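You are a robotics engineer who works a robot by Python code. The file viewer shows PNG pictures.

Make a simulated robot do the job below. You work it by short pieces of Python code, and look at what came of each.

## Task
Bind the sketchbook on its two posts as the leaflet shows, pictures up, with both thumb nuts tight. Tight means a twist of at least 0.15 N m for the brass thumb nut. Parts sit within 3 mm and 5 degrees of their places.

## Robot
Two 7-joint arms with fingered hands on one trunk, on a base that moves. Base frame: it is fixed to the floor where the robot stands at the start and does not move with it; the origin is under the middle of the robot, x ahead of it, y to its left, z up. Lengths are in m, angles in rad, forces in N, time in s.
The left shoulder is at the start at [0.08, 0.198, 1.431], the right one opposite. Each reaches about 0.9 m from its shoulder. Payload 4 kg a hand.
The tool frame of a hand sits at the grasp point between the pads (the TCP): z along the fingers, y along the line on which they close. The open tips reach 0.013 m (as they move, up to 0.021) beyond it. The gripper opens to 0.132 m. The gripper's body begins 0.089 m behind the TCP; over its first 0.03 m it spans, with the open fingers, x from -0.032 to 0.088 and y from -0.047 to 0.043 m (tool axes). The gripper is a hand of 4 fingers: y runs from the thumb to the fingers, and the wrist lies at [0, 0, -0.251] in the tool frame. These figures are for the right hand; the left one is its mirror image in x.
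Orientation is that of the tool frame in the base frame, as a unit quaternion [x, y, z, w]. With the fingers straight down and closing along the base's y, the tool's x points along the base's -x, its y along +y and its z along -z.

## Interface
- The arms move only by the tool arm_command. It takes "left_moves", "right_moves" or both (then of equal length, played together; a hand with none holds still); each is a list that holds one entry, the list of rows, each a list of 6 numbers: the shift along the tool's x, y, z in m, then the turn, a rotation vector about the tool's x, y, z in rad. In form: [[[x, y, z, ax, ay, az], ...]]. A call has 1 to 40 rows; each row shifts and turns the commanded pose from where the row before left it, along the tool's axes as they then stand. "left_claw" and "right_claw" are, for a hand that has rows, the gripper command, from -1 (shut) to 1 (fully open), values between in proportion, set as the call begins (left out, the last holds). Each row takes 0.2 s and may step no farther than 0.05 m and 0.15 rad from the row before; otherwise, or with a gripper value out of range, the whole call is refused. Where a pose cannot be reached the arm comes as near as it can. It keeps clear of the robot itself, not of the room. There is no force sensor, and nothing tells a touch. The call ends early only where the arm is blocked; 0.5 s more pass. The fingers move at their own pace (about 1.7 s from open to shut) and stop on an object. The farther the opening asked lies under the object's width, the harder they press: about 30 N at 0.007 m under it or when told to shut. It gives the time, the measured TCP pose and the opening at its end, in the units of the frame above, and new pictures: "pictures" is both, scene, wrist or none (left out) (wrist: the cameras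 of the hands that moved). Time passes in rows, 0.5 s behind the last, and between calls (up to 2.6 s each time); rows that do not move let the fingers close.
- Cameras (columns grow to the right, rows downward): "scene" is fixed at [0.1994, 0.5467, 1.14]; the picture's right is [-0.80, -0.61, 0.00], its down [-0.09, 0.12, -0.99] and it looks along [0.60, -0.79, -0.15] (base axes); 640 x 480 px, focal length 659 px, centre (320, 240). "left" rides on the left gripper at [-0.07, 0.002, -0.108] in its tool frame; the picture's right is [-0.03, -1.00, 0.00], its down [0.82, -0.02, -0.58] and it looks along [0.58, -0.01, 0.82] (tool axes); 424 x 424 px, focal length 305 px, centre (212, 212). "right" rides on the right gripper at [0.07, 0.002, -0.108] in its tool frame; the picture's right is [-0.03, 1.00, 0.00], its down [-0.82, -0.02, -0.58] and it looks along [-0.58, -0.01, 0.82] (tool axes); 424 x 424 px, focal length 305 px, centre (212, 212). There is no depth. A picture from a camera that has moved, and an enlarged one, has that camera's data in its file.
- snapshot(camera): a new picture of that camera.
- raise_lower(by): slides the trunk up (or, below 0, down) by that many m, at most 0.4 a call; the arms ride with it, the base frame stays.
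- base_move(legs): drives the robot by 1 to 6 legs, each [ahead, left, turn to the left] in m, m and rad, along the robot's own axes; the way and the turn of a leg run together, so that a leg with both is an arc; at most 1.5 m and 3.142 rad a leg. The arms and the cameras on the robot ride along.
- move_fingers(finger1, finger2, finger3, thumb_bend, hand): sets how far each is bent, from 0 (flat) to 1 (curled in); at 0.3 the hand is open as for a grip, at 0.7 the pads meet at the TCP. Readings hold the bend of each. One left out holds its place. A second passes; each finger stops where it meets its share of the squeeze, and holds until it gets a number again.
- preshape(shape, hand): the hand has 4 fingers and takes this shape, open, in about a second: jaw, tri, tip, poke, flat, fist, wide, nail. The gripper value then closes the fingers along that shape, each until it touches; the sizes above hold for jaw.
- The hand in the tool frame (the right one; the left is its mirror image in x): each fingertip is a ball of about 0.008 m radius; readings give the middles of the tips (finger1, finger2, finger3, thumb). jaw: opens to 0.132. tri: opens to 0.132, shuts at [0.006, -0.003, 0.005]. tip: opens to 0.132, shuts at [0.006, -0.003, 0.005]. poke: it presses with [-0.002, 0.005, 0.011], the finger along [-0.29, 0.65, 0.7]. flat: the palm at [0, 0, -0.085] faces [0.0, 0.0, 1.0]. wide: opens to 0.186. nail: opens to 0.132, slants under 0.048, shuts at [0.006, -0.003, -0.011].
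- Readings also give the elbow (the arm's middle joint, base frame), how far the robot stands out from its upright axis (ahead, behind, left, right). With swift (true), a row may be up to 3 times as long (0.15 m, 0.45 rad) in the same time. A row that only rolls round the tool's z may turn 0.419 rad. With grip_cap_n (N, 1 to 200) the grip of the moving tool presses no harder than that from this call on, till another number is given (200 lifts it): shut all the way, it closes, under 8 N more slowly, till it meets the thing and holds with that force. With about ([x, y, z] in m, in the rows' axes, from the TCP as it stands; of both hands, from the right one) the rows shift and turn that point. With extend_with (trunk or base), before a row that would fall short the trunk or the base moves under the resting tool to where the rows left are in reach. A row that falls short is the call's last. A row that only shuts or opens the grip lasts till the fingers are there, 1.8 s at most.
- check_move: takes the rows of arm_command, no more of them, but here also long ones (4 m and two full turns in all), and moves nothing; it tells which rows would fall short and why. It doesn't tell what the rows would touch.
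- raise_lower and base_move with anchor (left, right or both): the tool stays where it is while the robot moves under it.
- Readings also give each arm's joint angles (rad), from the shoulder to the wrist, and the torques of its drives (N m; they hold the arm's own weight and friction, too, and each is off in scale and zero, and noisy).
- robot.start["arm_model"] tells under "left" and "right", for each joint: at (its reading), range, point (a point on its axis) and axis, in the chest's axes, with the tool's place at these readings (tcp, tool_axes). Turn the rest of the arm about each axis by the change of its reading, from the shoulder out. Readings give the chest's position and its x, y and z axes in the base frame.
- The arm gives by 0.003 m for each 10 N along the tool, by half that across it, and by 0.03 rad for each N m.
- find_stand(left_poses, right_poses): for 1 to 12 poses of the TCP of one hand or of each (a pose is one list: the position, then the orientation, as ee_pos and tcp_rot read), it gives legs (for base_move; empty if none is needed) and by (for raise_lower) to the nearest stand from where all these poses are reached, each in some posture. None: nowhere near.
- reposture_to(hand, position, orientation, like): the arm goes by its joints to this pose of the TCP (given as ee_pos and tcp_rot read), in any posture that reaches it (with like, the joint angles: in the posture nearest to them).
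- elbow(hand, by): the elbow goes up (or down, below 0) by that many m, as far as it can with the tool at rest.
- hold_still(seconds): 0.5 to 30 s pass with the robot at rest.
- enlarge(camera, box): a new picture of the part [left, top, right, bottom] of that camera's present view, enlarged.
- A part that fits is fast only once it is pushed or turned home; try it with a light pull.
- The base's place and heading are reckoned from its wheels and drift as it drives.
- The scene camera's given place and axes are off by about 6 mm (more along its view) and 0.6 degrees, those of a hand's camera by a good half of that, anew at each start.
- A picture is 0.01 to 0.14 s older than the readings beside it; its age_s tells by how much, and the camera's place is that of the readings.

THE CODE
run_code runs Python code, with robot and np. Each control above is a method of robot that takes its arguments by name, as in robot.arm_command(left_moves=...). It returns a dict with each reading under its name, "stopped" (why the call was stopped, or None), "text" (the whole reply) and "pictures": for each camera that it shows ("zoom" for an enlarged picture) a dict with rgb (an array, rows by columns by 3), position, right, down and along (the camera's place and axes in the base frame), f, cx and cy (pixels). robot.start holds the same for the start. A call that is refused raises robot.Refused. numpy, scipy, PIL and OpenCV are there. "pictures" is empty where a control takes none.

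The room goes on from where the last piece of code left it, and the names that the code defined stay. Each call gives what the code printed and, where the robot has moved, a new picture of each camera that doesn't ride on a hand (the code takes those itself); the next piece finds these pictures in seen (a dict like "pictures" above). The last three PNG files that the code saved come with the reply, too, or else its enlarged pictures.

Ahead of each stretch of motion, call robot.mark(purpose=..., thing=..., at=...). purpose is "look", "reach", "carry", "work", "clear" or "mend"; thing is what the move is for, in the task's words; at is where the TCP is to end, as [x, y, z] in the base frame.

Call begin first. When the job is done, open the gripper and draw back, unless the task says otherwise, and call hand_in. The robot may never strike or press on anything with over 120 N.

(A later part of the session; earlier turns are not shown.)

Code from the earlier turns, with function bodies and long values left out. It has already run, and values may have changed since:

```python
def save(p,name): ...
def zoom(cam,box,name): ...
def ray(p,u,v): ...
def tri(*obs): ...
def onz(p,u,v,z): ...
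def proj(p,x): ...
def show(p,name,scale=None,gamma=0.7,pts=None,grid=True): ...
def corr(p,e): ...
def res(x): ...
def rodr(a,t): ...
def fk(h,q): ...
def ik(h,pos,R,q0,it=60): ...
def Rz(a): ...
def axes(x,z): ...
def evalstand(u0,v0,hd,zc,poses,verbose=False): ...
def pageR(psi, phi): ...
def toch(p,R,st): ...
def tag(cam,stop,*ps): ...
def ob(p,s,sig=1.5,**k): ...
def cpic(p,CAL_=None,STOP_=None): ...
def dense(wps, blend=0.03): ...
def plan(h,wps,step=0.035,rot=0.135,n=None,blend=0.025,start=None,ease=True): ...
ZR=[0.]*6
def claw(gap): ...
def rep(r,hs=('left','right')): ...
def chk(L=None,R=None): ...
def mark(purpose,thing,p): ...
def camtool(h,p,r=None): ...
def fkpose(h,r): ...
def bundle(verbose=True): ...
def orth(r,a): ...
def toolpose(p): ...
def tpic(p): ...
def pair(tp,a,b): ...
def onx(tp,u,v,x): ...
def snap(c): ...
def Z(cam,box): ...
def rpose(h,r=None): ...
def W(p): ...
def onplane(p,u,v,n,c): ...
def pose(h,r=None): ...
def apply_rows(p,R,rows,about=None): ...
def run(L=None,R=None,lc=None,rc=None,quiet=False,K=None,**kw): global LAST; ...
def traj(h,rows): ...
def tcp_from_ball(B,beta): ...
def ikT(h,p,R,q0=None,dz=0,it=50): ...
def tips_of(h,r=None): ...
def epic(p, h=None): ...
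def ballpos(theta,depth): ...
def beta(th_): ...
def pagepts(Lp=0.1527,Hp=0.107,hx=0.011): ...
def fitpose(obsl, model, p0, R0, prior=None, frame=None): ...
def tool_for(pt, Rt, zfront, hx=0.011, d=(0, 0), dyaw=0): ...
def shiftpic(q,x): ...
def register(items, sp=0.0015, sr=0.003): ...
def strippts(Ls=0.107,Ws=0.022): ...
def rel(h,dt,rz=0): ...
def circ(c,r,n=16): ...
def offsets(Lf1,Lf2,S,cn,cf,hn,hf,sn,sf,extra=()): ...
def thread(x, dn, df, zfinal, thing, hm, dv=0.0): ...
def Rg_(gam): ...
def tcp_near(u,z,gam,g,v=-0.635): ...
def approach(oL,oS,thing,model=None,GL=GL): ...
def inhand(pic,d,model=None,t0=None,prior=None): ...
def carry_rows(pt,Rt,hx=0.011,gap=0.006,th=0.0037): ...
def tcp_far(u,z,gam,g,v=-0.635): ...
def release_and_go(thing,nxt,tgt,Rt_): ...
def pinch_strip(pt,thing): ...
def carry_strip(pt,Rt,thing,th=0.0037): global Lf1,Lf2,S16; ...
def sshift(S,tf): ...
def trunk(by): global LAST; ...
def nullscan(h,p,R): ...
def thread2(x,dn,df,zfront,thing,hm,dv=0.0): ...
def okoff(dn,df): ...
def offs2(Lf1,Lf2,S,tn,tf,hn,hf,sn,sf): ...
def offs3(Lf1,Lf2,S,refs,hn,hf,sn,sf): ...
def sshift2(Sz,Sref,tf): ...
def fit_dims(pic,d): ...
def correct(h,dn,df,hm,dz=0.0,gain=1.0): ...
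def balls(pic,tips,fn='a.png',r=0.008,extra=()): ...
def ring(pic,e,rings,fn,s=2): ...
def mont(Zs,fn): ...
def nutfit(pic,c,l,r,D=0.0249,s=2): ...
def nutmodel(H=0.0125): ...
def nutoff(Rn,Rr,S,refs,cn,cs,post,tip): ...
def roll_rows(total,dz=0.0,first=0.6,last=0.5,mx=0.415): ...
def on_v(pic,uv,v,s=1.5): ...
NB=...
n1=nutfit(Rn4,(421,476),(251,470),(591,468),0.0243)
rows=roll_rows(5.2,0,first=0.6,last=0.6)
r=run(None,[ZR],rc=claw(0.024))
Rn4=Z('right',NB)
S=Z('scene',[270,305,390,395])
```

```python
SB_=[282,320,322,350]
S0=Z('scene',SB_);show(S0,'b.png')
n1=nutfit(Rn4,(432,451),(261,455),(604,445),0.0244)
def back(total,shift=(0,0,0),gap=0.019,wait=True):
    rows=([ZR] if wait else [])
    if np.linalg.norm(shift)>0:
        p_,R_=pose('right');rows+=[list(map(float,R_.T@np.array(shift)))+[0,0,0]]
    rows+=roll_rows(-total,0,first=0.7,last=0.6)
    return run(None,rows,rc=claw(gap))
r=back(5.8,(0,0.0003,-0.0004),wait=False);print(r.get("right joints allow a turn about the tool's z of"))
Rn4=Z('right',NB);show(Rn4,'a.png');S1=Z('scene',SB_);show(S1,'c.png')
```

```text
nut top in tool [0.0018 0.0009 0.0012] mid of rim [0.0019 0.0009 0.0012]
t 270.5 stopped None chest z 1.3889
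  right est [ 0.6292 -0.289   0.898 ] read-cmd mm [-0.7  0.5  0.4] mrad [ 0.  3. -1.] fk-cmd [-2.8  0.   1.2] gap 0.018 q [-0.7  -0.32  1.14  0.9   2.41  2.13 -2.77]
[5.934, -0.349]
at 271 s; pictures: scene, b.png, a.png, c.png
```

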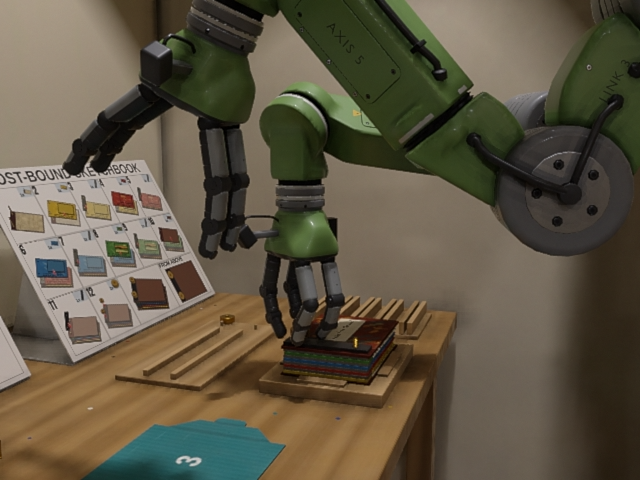

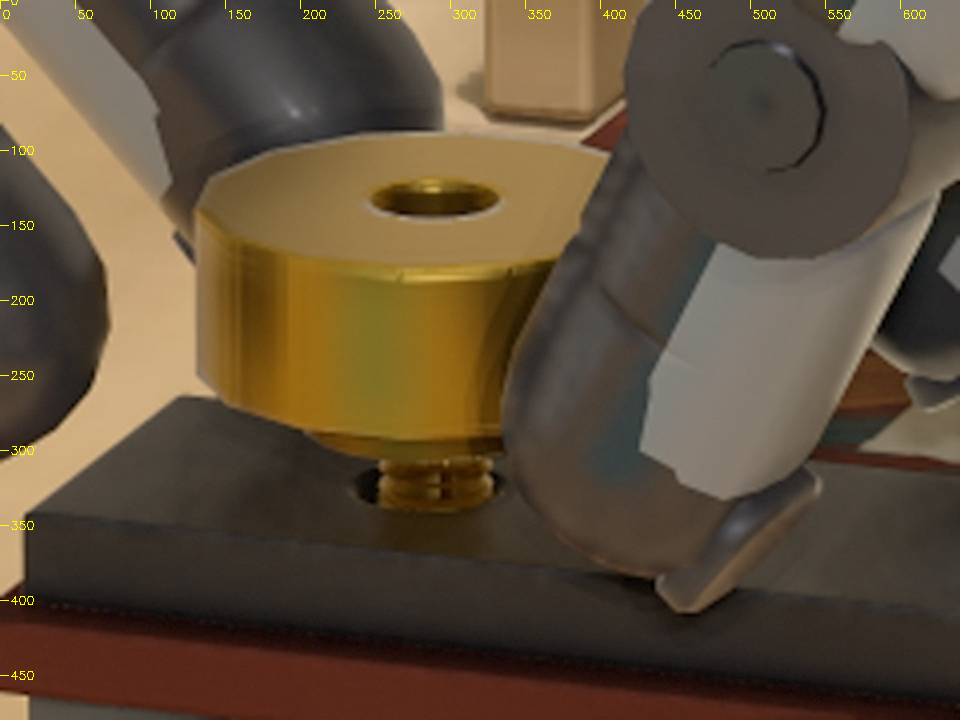

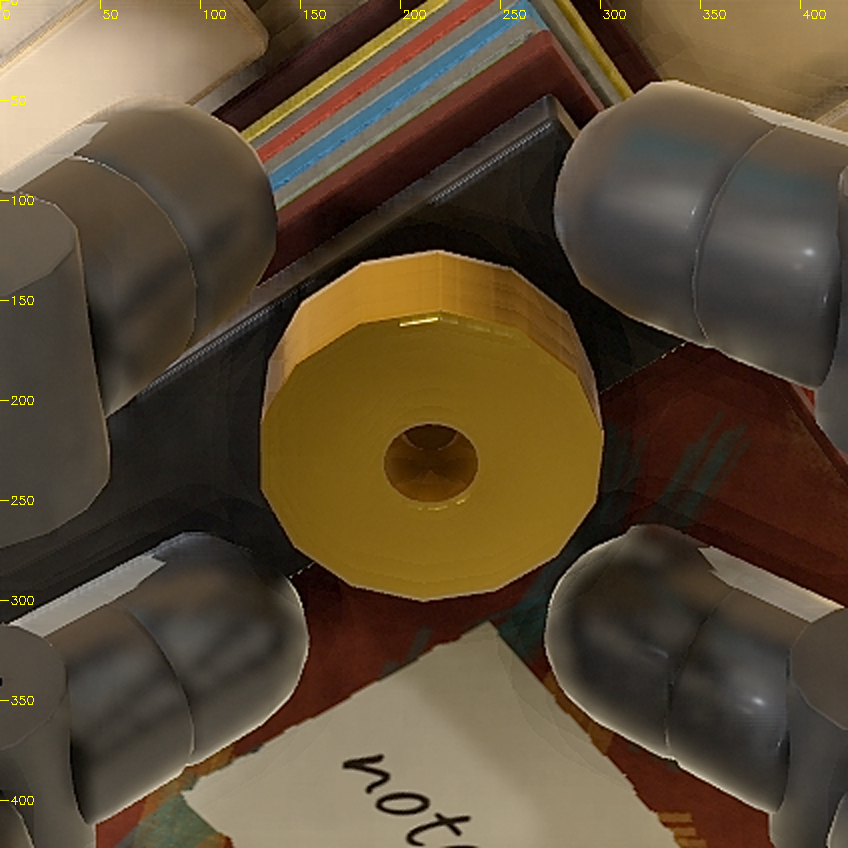

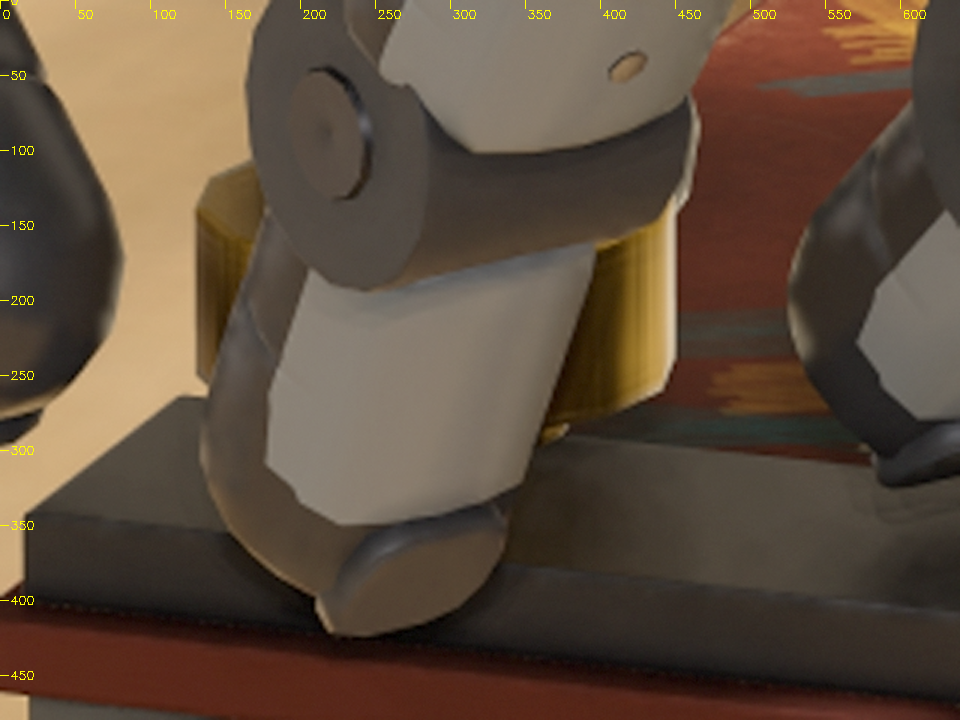

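```python
def fwd(total,cap=10,mx=0.415):
    r=run(None,[ZR]+roll_rows(total,0,first=0.6,last=0.6,mx=mx),rc=-1,grip_cap_n=cap)
    print('  tips',r['right_fingertips'],'torques',r['right_joint torques']);return r
n1=nutfit(Rn4,(431,462),(260,464),(603,455),0.0244)
r=fwd(5.8)
Rc=Z('right',NB);show(Rc,'b.png')
r=run(None,[ZR],rc=claw(0.019),quiet=True);print(r['clock'],r['right_fingertips'])
Rn4=Z('right',NB);show(Rn4,'a.png');S1=Z('scene',SB_);show(S1,'c.png')
```

```text
nut top in tool [0.0011 0.0008 0.0008] mid of rim [0.0013 0.0009 0.0008]
t 274.8 stopped None chest z 1.3889
  right est [ 0.6291 -0.2888  0.8981] read-cmd mm [-0.7  0.8  0.2] mrad [ 2. -1.  3.] fk-cmd [-2.3  0.2  1. ] gap 0.0 q [-0.7   0.04  0.33  1.56  2.17  2.49  2.79]
  tips [[0.0176, 0.0041, 0.0036], [-0.0181, 0.004, 0.0049], [-0.018, -0.0028, 0.0024], [0.0195, -0.0036, 0.0054]] torques [-0.19, 9.73, 9.63, 6.8, -0.13, 0.13, 0.06]
275.8 [[0.0184, 0.0184, 0.0047], [-0.0179, 0.0179, 0.0052], [-0.0188, -0.0173, 0.0059], [0.018, -0.0182, 0.0048]]
at 276 s; pictures: scene, b.png, a.png, c.png
```

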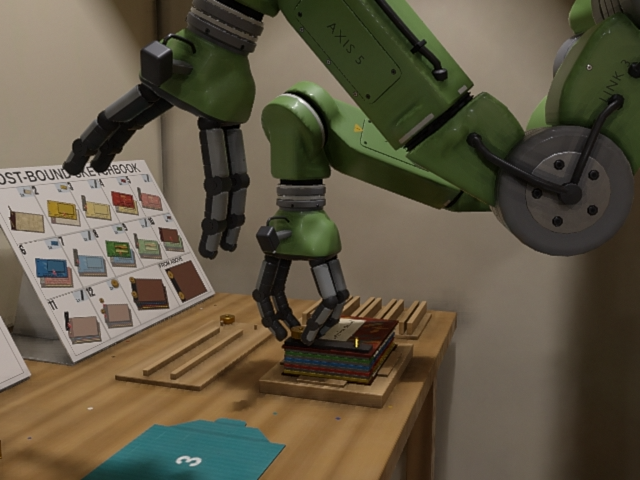

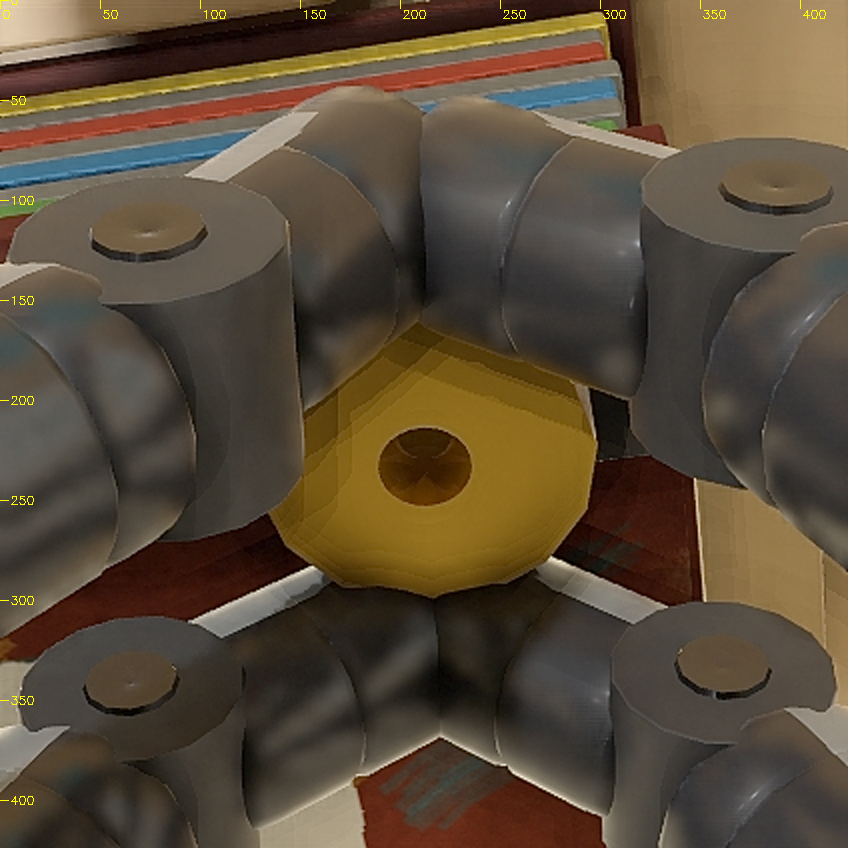

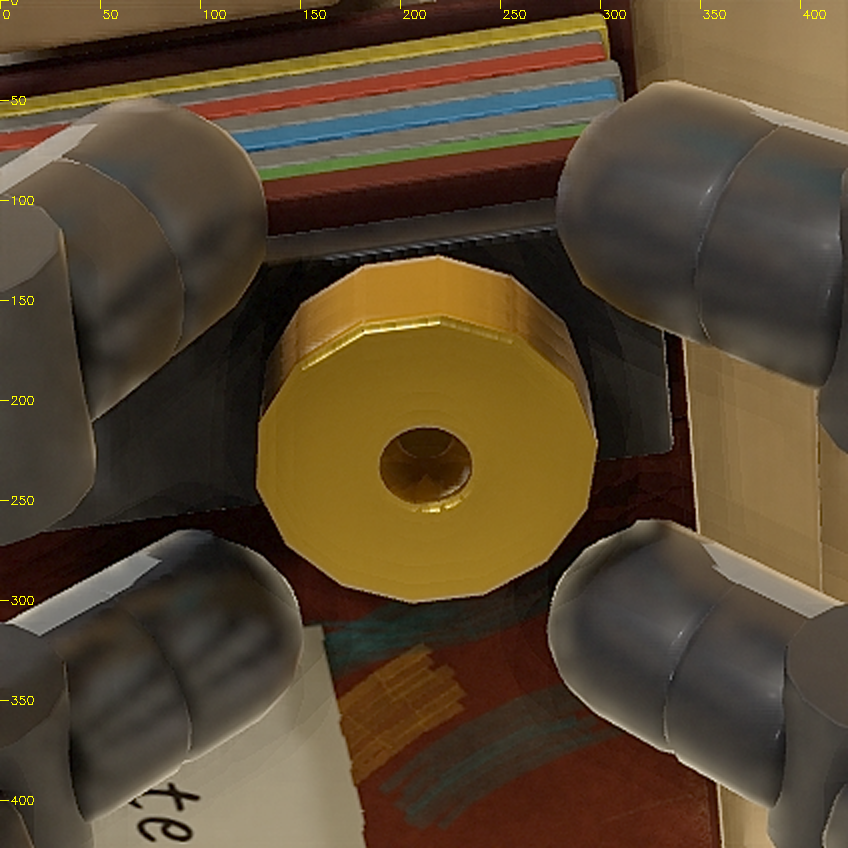

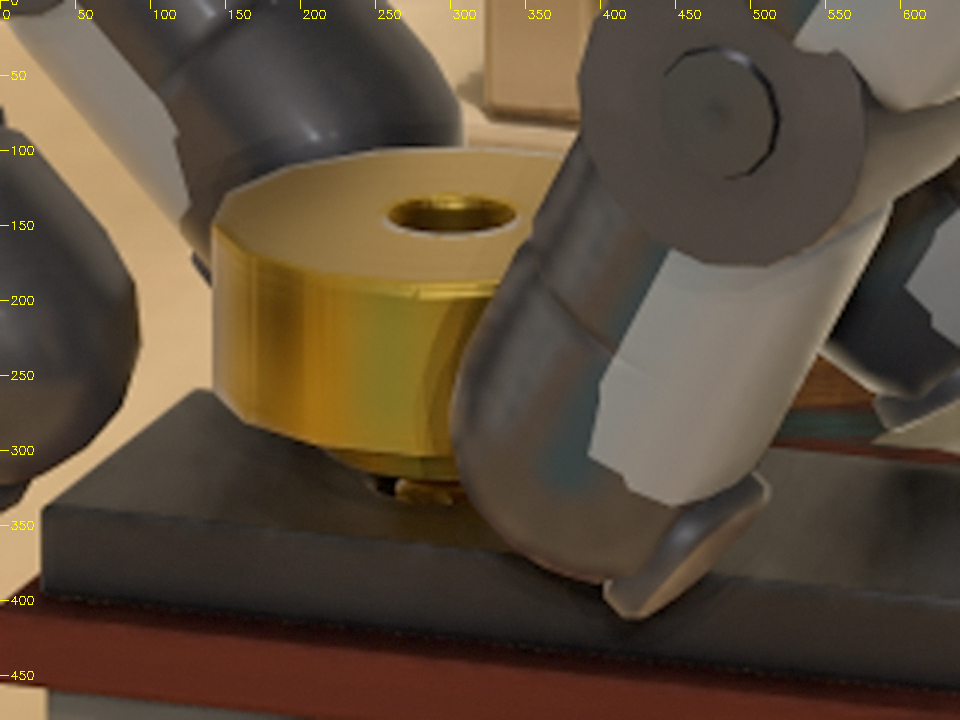

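```python
n1=nutfit(Rn4,(426,465),(256,467),(597,458),0.0244)
r=back(5.8,(0,0.0,-0.0009),wait=False)
Rn5=Z('right',NB);show(Rn5,'b.png')
r=fwd(5.8)
r=run(None,[ZR],rc=claw(0.019),quiet=True);print(r['clock'],r['right_fingertips'],r['right_joint torques'])
Rn4=Z('right',NB);show(Rn4,'a.png');S1=Z('scene',SB_);show(S1,'c.png')
```

```text
nut top in tool [0.0005 0.0005 0.0013] mid of rim [0.0007 0.0005 0.0013]
t 279.5 stopped None chest z 1.3889
  right est [ 0.6291 -0.2893  0.8974] read-cmd mm [-0.2 -1.3  1.4] mrad [1. 4. 4.] fk-cmd [-2.3 -0.7  2. ] gap 0.0193 q [-0.7  -0.3   1.08  0.96  2.38  2.17 -2.8 ]
t 284.2 stopped None chest z 1.3889
  right est [ 0.6287 -0.2893  0.8975] read-cmd mm [-1.5  0.1  0.5] mrad [ 2. -3. -1.] fk-cmd [-2.7  0.3  2.2] gap 0.0003 q [-0.7   0.06  0.27  1.6   2.15  2.5   2.78]
  tips [[0.0183, 0.0034, 0.0038], [-0.0172, 0.0052, 0.0045], [-0.0183, -0.0018, 0.0036], [0.0191, -0.0038, 0.0059]] torques [0.9, 9.3, 8.8, 5.93, -0.62, 0.03, 0.08]
285.2 [[0.018, 0.0183, 0.0053], [-0.0179, 0.0172, 0.0046], [-0.0178, -0.0168, 0.0053], [0.0192, -0.0169, 0.005]] [-0.11, 9.39, 9.01, 6.55, -0.13, 0.15, 0.04]
at 285 s; pictures: scene, b.png, a.png, c.png
```

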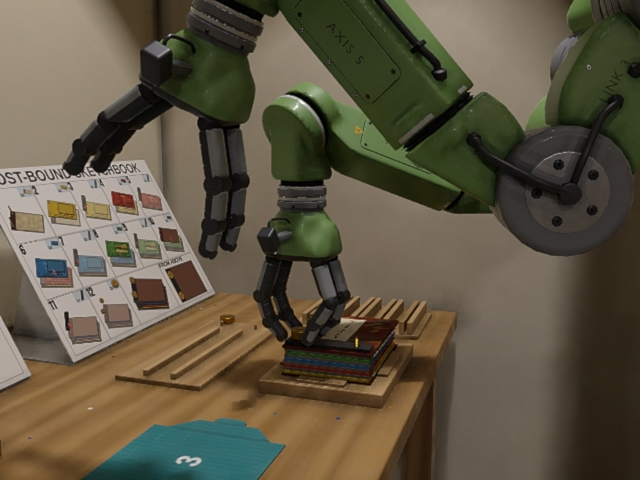

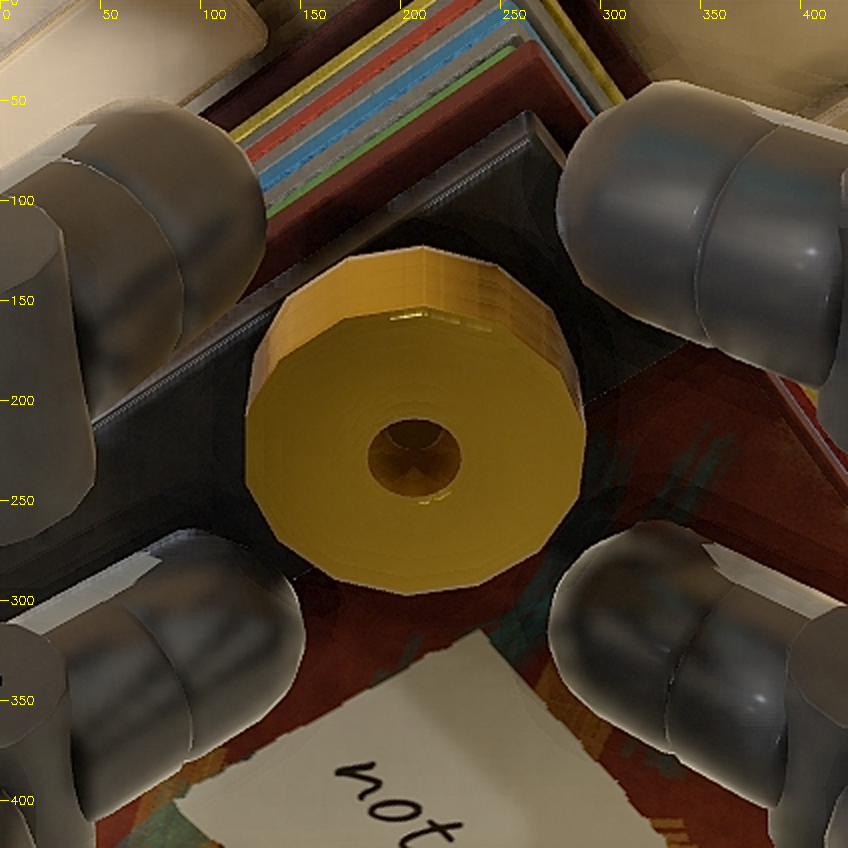

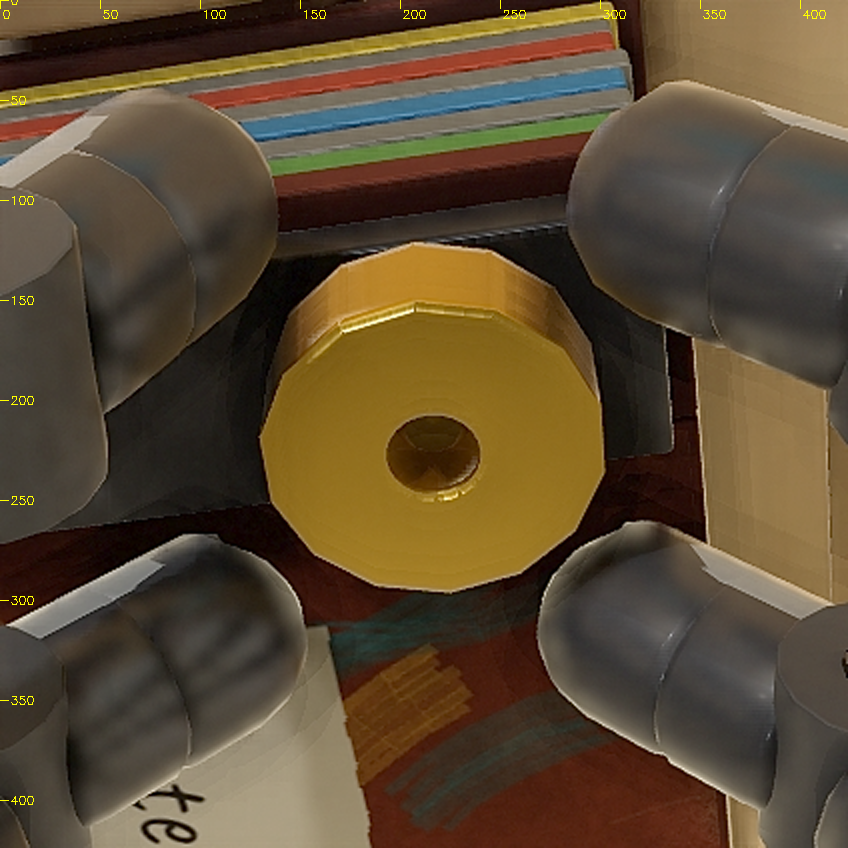

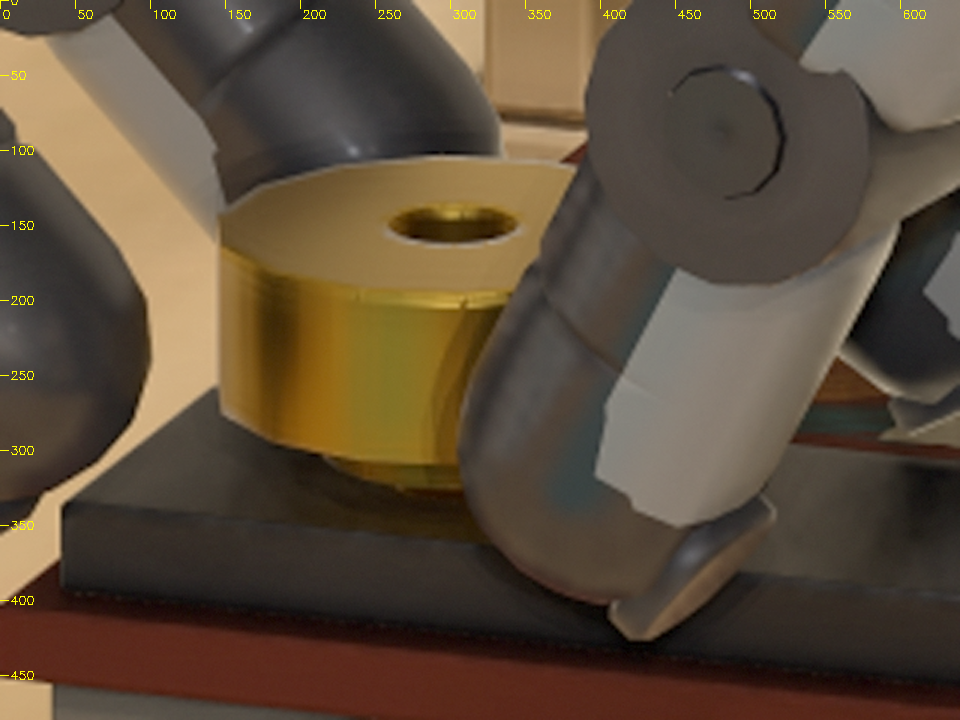

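```python
S=Z('scene',[270,305,390,395]);show(S,'c.png');Rn5=snap('right');show(Rn5,'b.png')
S2=Z('scene',[340,320,420,380]);show(S2,'a.png')
n1=nutfit(Rn4,(433,454),(259,458),(607,448),0.0246)
```

```text
nut top in tool [0.0021 0.001  0.0004] mid of rim [0.0022 0.001  0.0004]
at 285 s; pictures: c.png, b.png, a.png
```

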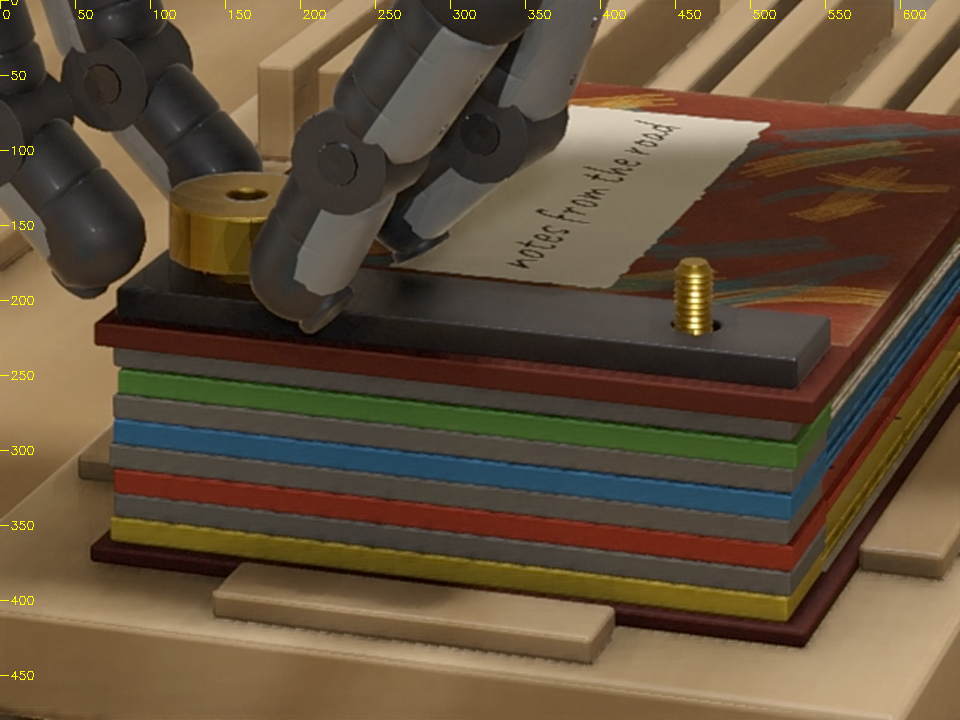

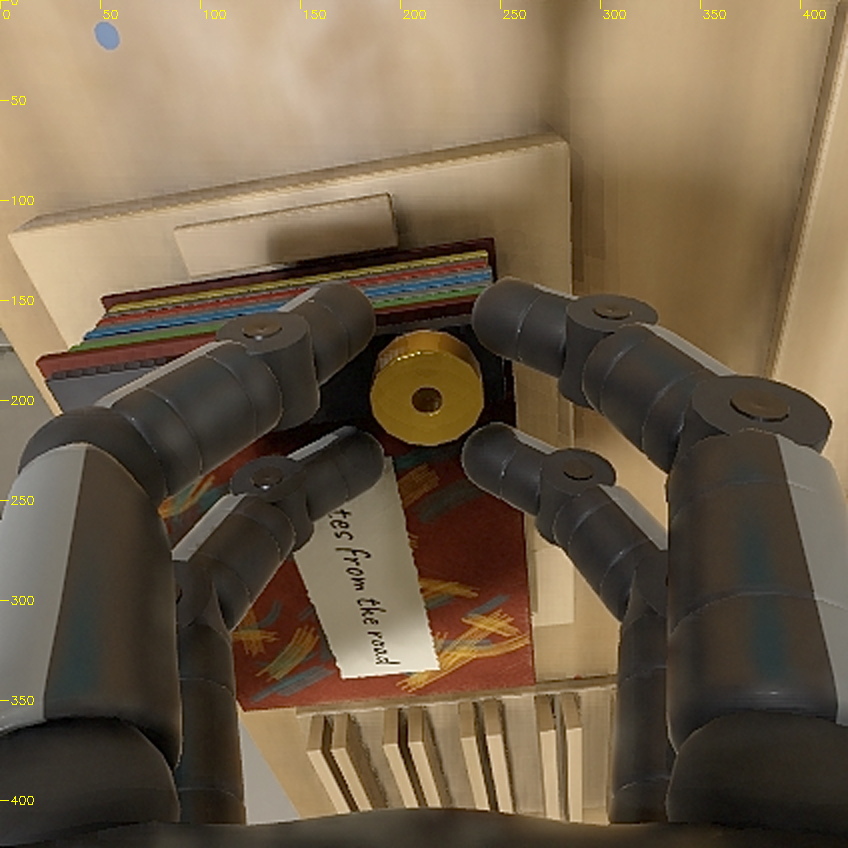

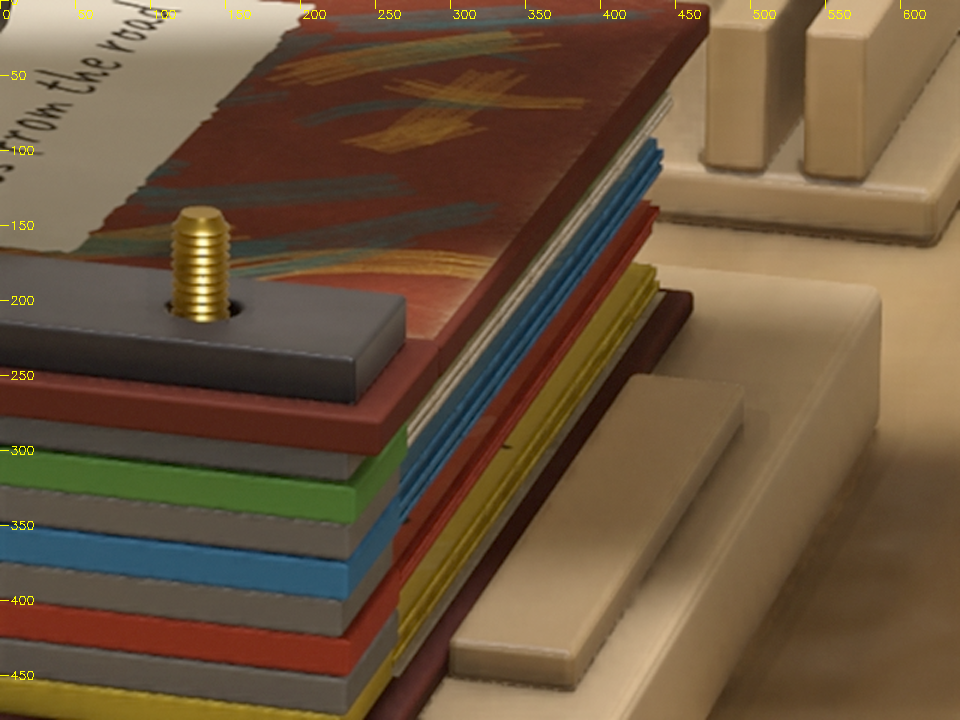

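```python
p_,R_=pose('right');c1=cpic(S1);c0=cpic(S0)
vn=-0.2915
def rep(c,nut,nail,corner,nh,gap):
    P=on_v(c,nut,vn);ctr=P-R_@np.array([nh[0],nh[1],0])
    v_nail=(ctr+R_@np.array([0.018,-(gap/2+0.008+0.002),0]))[1]
    print('nut top',P,'nail',on_v(c,nail,v_nail),'bar corner',on_v(c,corner,vn+0.0105))
rep(c0,(436,198),(687,614),(25,514),(0.0018,0.0009),0.025)
rep(c1,(454,224),(640,641),(62,504),(0.0015,0.001),0.019)
print(p_)
```

```text
nut top [ 0.6294 -0.2915  0.897 ] nail [ 0.6092 -0.2724  0.8827] bar corner [ 0.6482 -0.281   0.8814]
nut top [ 0.6284 -0.2915  0.8957] nail [ 0.6117 -0.2725  0.881 ] bar corner [ 0.6461 -0.281   0.8821]
[ 0.6286 -0.2894  0.8974]
at 285 s; pictures: none, as the robot has not moved
```

```python
r=back(5.8,(0.0006,0.0008,0.0010),wait=False)
Rn5=Z('right',NB);show(Rn5,'b.png')
r=fwd(5.8,cap=22)
r=run(None,[ZR],rc=claw(0.019),quiet=True);print(r['clock'],r['right_fingertips'],r['right_joint torques'])
Rn4=Z('right',NB);show(Rn4,'a.png');S1=Z('scene',SB_);show(S1,'c.png')
```

```text
t 288.9 stopped None chest z 1.3917
  right est [ 0.6291 -0.2889  0.8982] read-cmd mm [-0.2 -1.1 -0.9] mrad [-3.  1.  3.] fk-cmd [-1.7  0.9 -1.2] gap 0.0182 q [-0.7  -0.27  1.02  1.    2.38  2.17 -2.8 ]
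t 293.2 stopped None chest z 1.3917
  right est [ 0.6293 -0.2889  0.8982] read-cmd mm [ 0.6  0.1 -0.1] mrad [ 0.  4. -6.] fk-cmd [-0.1  1.4  1.2] gap 0.0 q [-0.7   0.09  0.25  1.59  2.16  2.5   2.78]
  tips [[0.018, 0.0039, 0.0037], [-0.0176, 0.0032, 0.0041], [-0.0178, -0.0038, 0.003], [0.02, -0.003, 0.0042]] torques [0.22, 10.9, 9.4, 6.57, -0.09, 0.13, 0.05]
294.1 [[0.018, 0.0179, 0.0049], [-0.0181, 0.0178, 0.0045], [-0.0185, -0.0175, 0.0049], [0.0172, -0.0183, 0.0048]] [0.33, 10.18, 8.68, 6.13, -0.06, 0.07, 0.03]
at 294 s; pictures: scene, b.png, a.png, c.png
```

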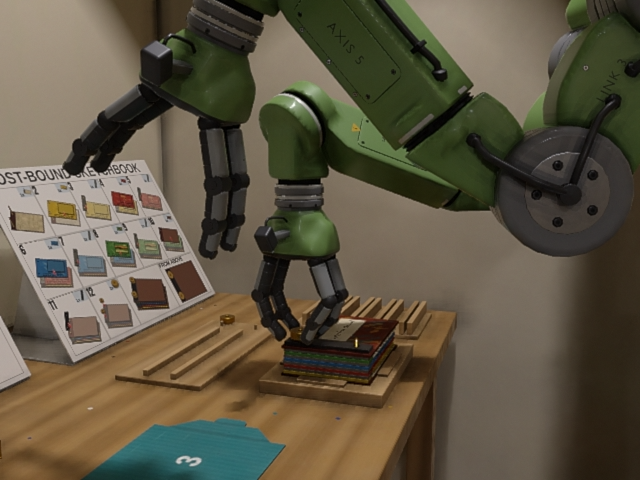

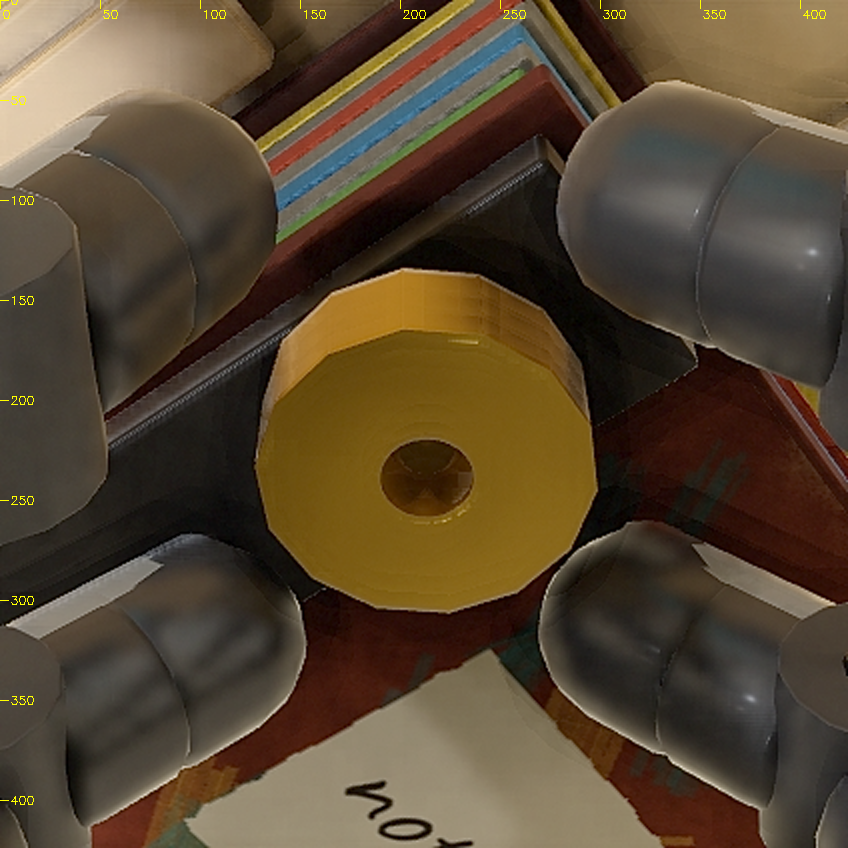

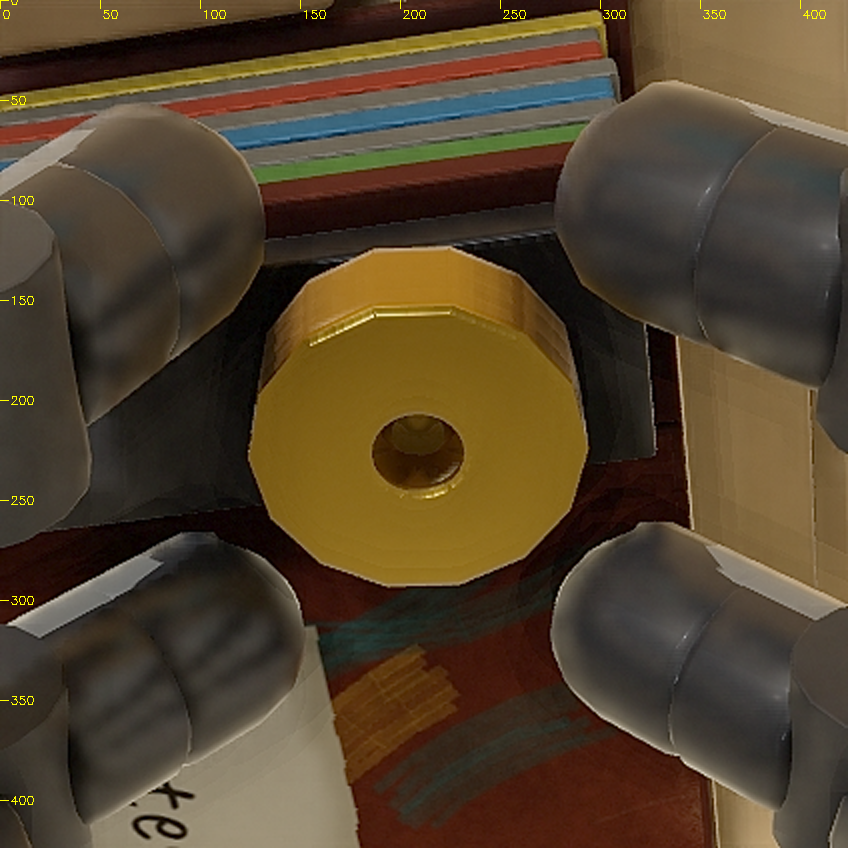

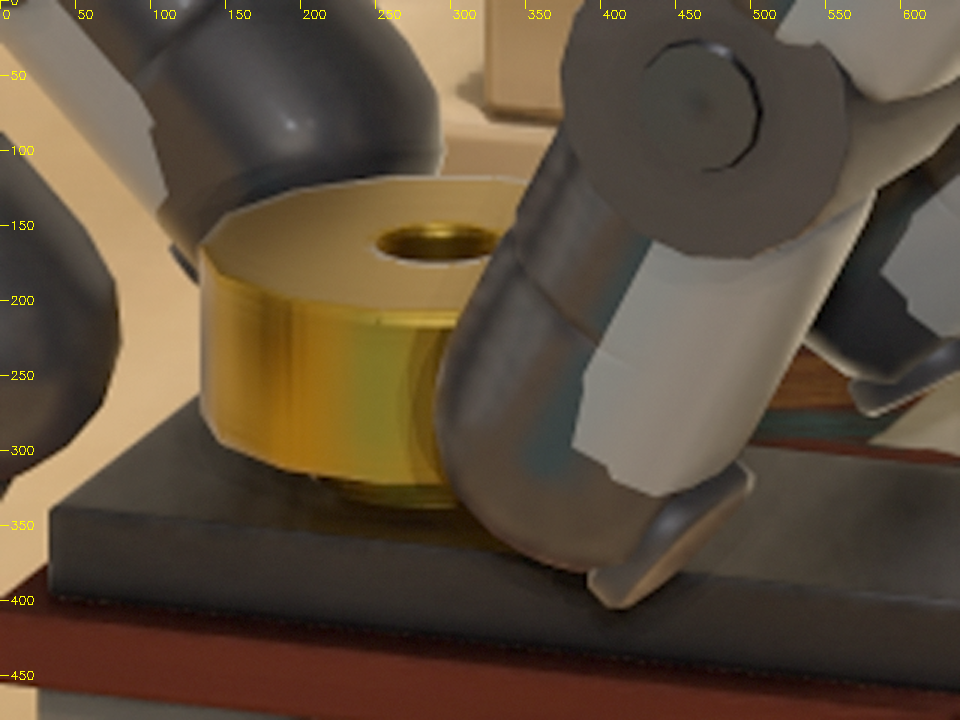

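```python
r=back(5.8,(-0.0001,0.0,-0.0005),wait=False)
Rn5=Z('right',NB);show(Rn5,'b.png')
r=fwd(5.8,cap=22)
Rn4=Z('right',NB);show(Rn4,'a.png');S=Z('scene',[270,305,390,395]);show(S,'c.png')
```

```text
t 297.9 stopped None chest z 1.3917
  right est [ 0.6292 -0.2888  0.8975] read-cmd mm [-0.3  0.4 -1.1] mrad [-3.  3.  1.] fk-cmd [-1.6  1.6  0.6] gap 0.0196 q [-0.7  -0.26  0.99  1.03  2.37  2.19 -2.81]
t 302.2 stopped None chest z 1.3917
  right est [ 0.6295 -0.2889  0.8975] read-cmd mm [ 1.1 -0.4  0. ] mrad [0. 4. 1.] fk-cmd [-0.3  1.7 -0.2] gap 0.0002 q [-0.7   0.1   0.22  1.6   2.16  2.49  2.78]
  tips [[0.0181, 0.0024, 0.0037], [-0.0184, 0.0038, 0.004], [-0.0171, -0.0023, 0.0051], [0.018, -0.0052, 0.0052]] torques [-0.02, 11.28, 9.43, 6.74, -0.05, 0.24, 0.05]
at 302 s; pictures: scene, b.png, a.png, c.png
```

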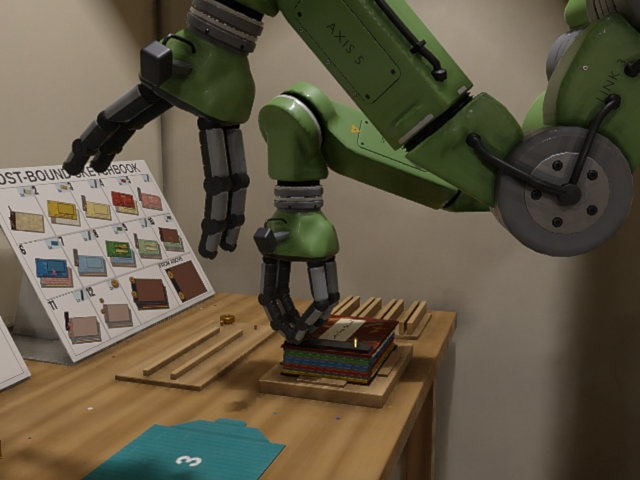

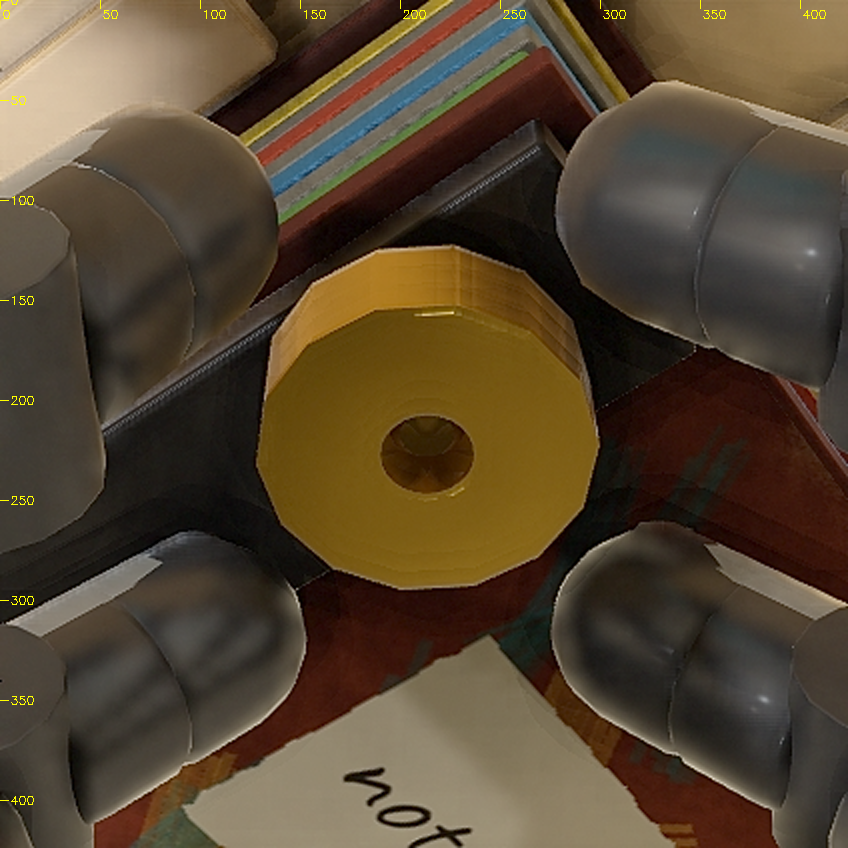

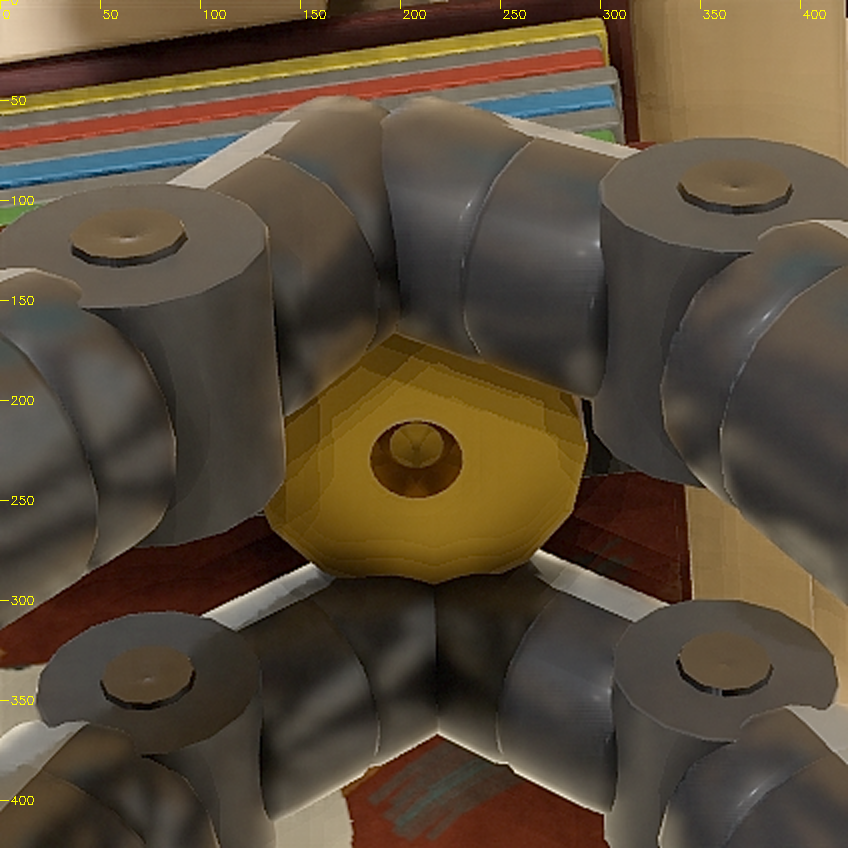

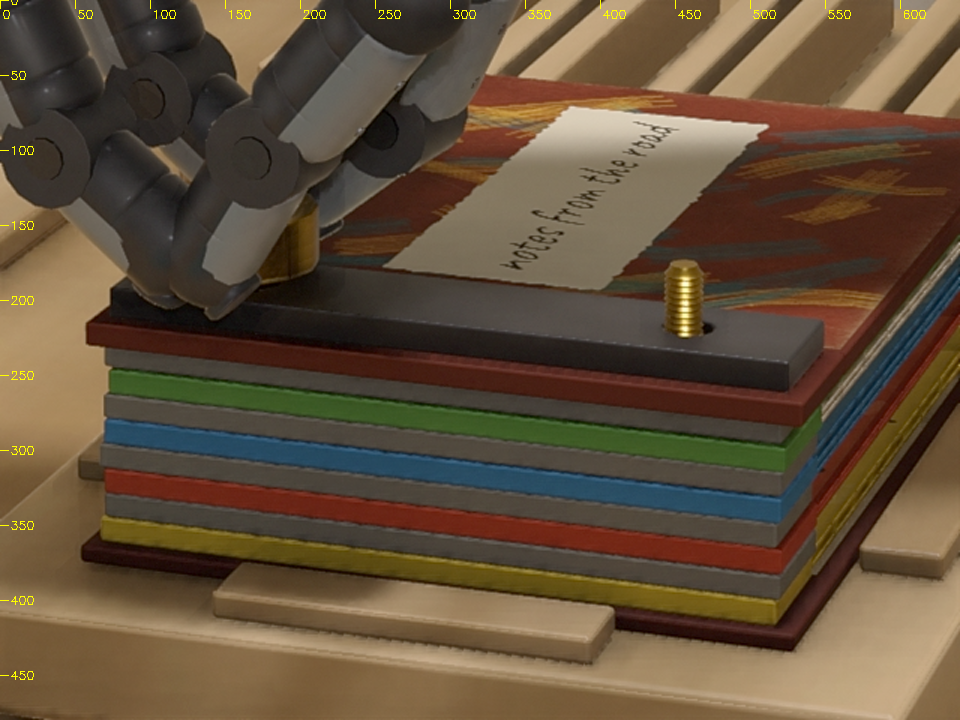

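```python
S2=Z('scene',[275,335,335,380]);show(S2,'a.png');S3=Z('scene',[330,340,390,385]);show(S3,'b.png');R6=Z('right',[10,100,150,240]);show(R6,'c.png')
```

```text
at 302 s; pictures: a.png, b.png, c.png
```

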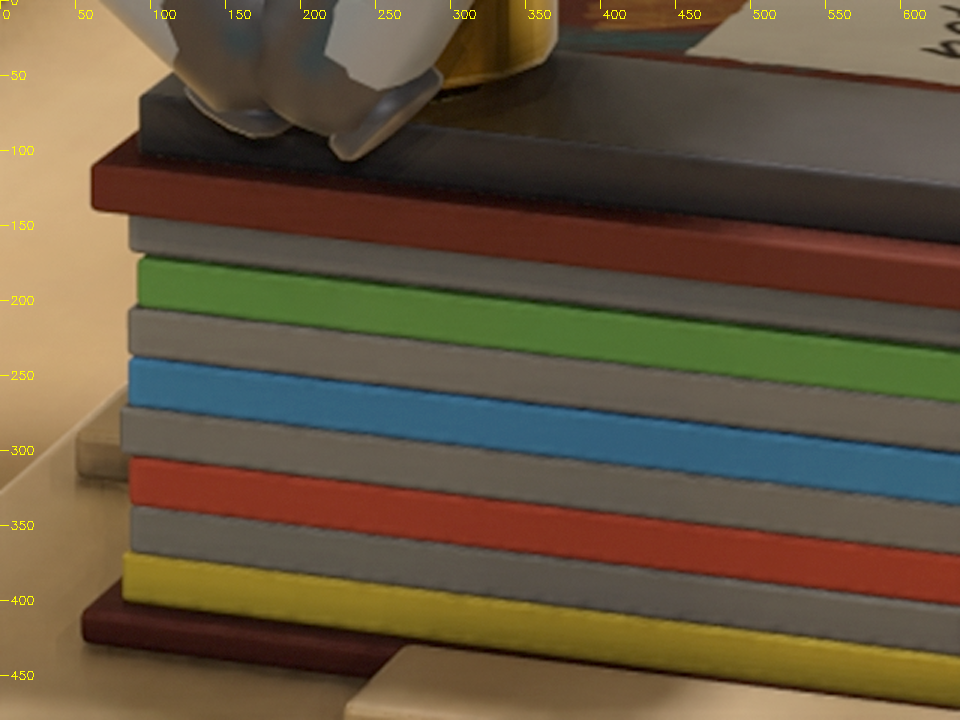

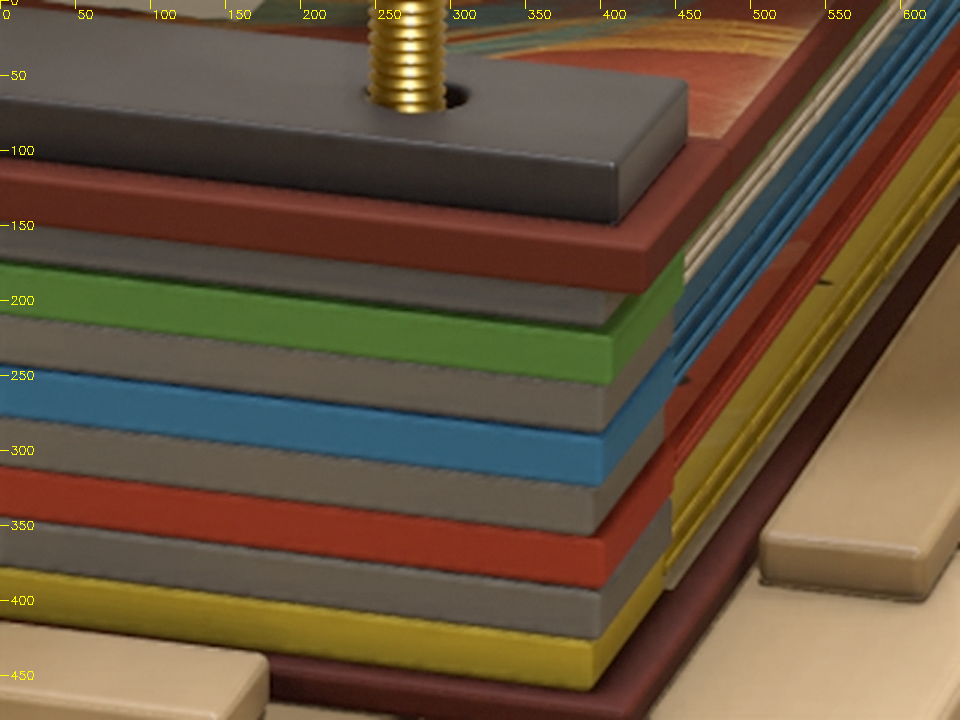

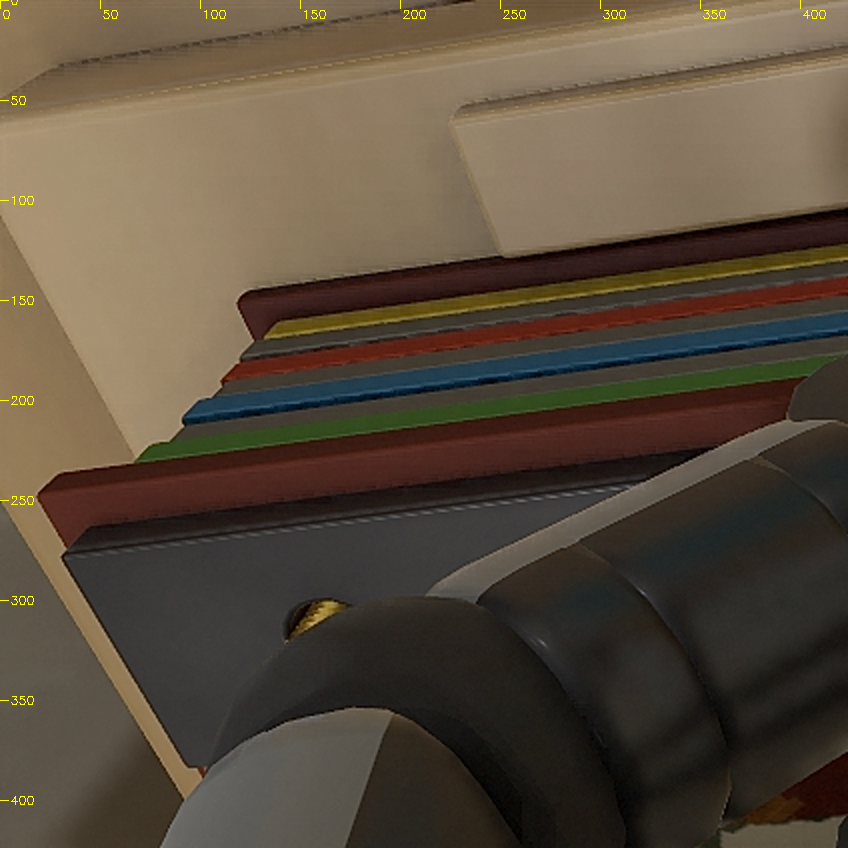

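```python
r=run(None,[ZR],rc=claw(0.019),quiet=True);print(r['clock'],r['right_fingertips'],r['right_joint torques'])
Rn4=Z('right',NB);show(Rn4,'a.png');S1=Z('scene',SB_);show(S1,'c.png')
```

```text
303.1 [[0.018, 0.0184, 0.0052], [-0.0181, 0.0166, 0.0047], [-0.0178, -0.0177, 0.0054], [0.0182, -0.0179, 0.0043]] [0.61, 9.96, 8.64, 6.58, -0.01, 0.01, 0.02]
at 303 s; pictures: scene, a.png, c.png
```

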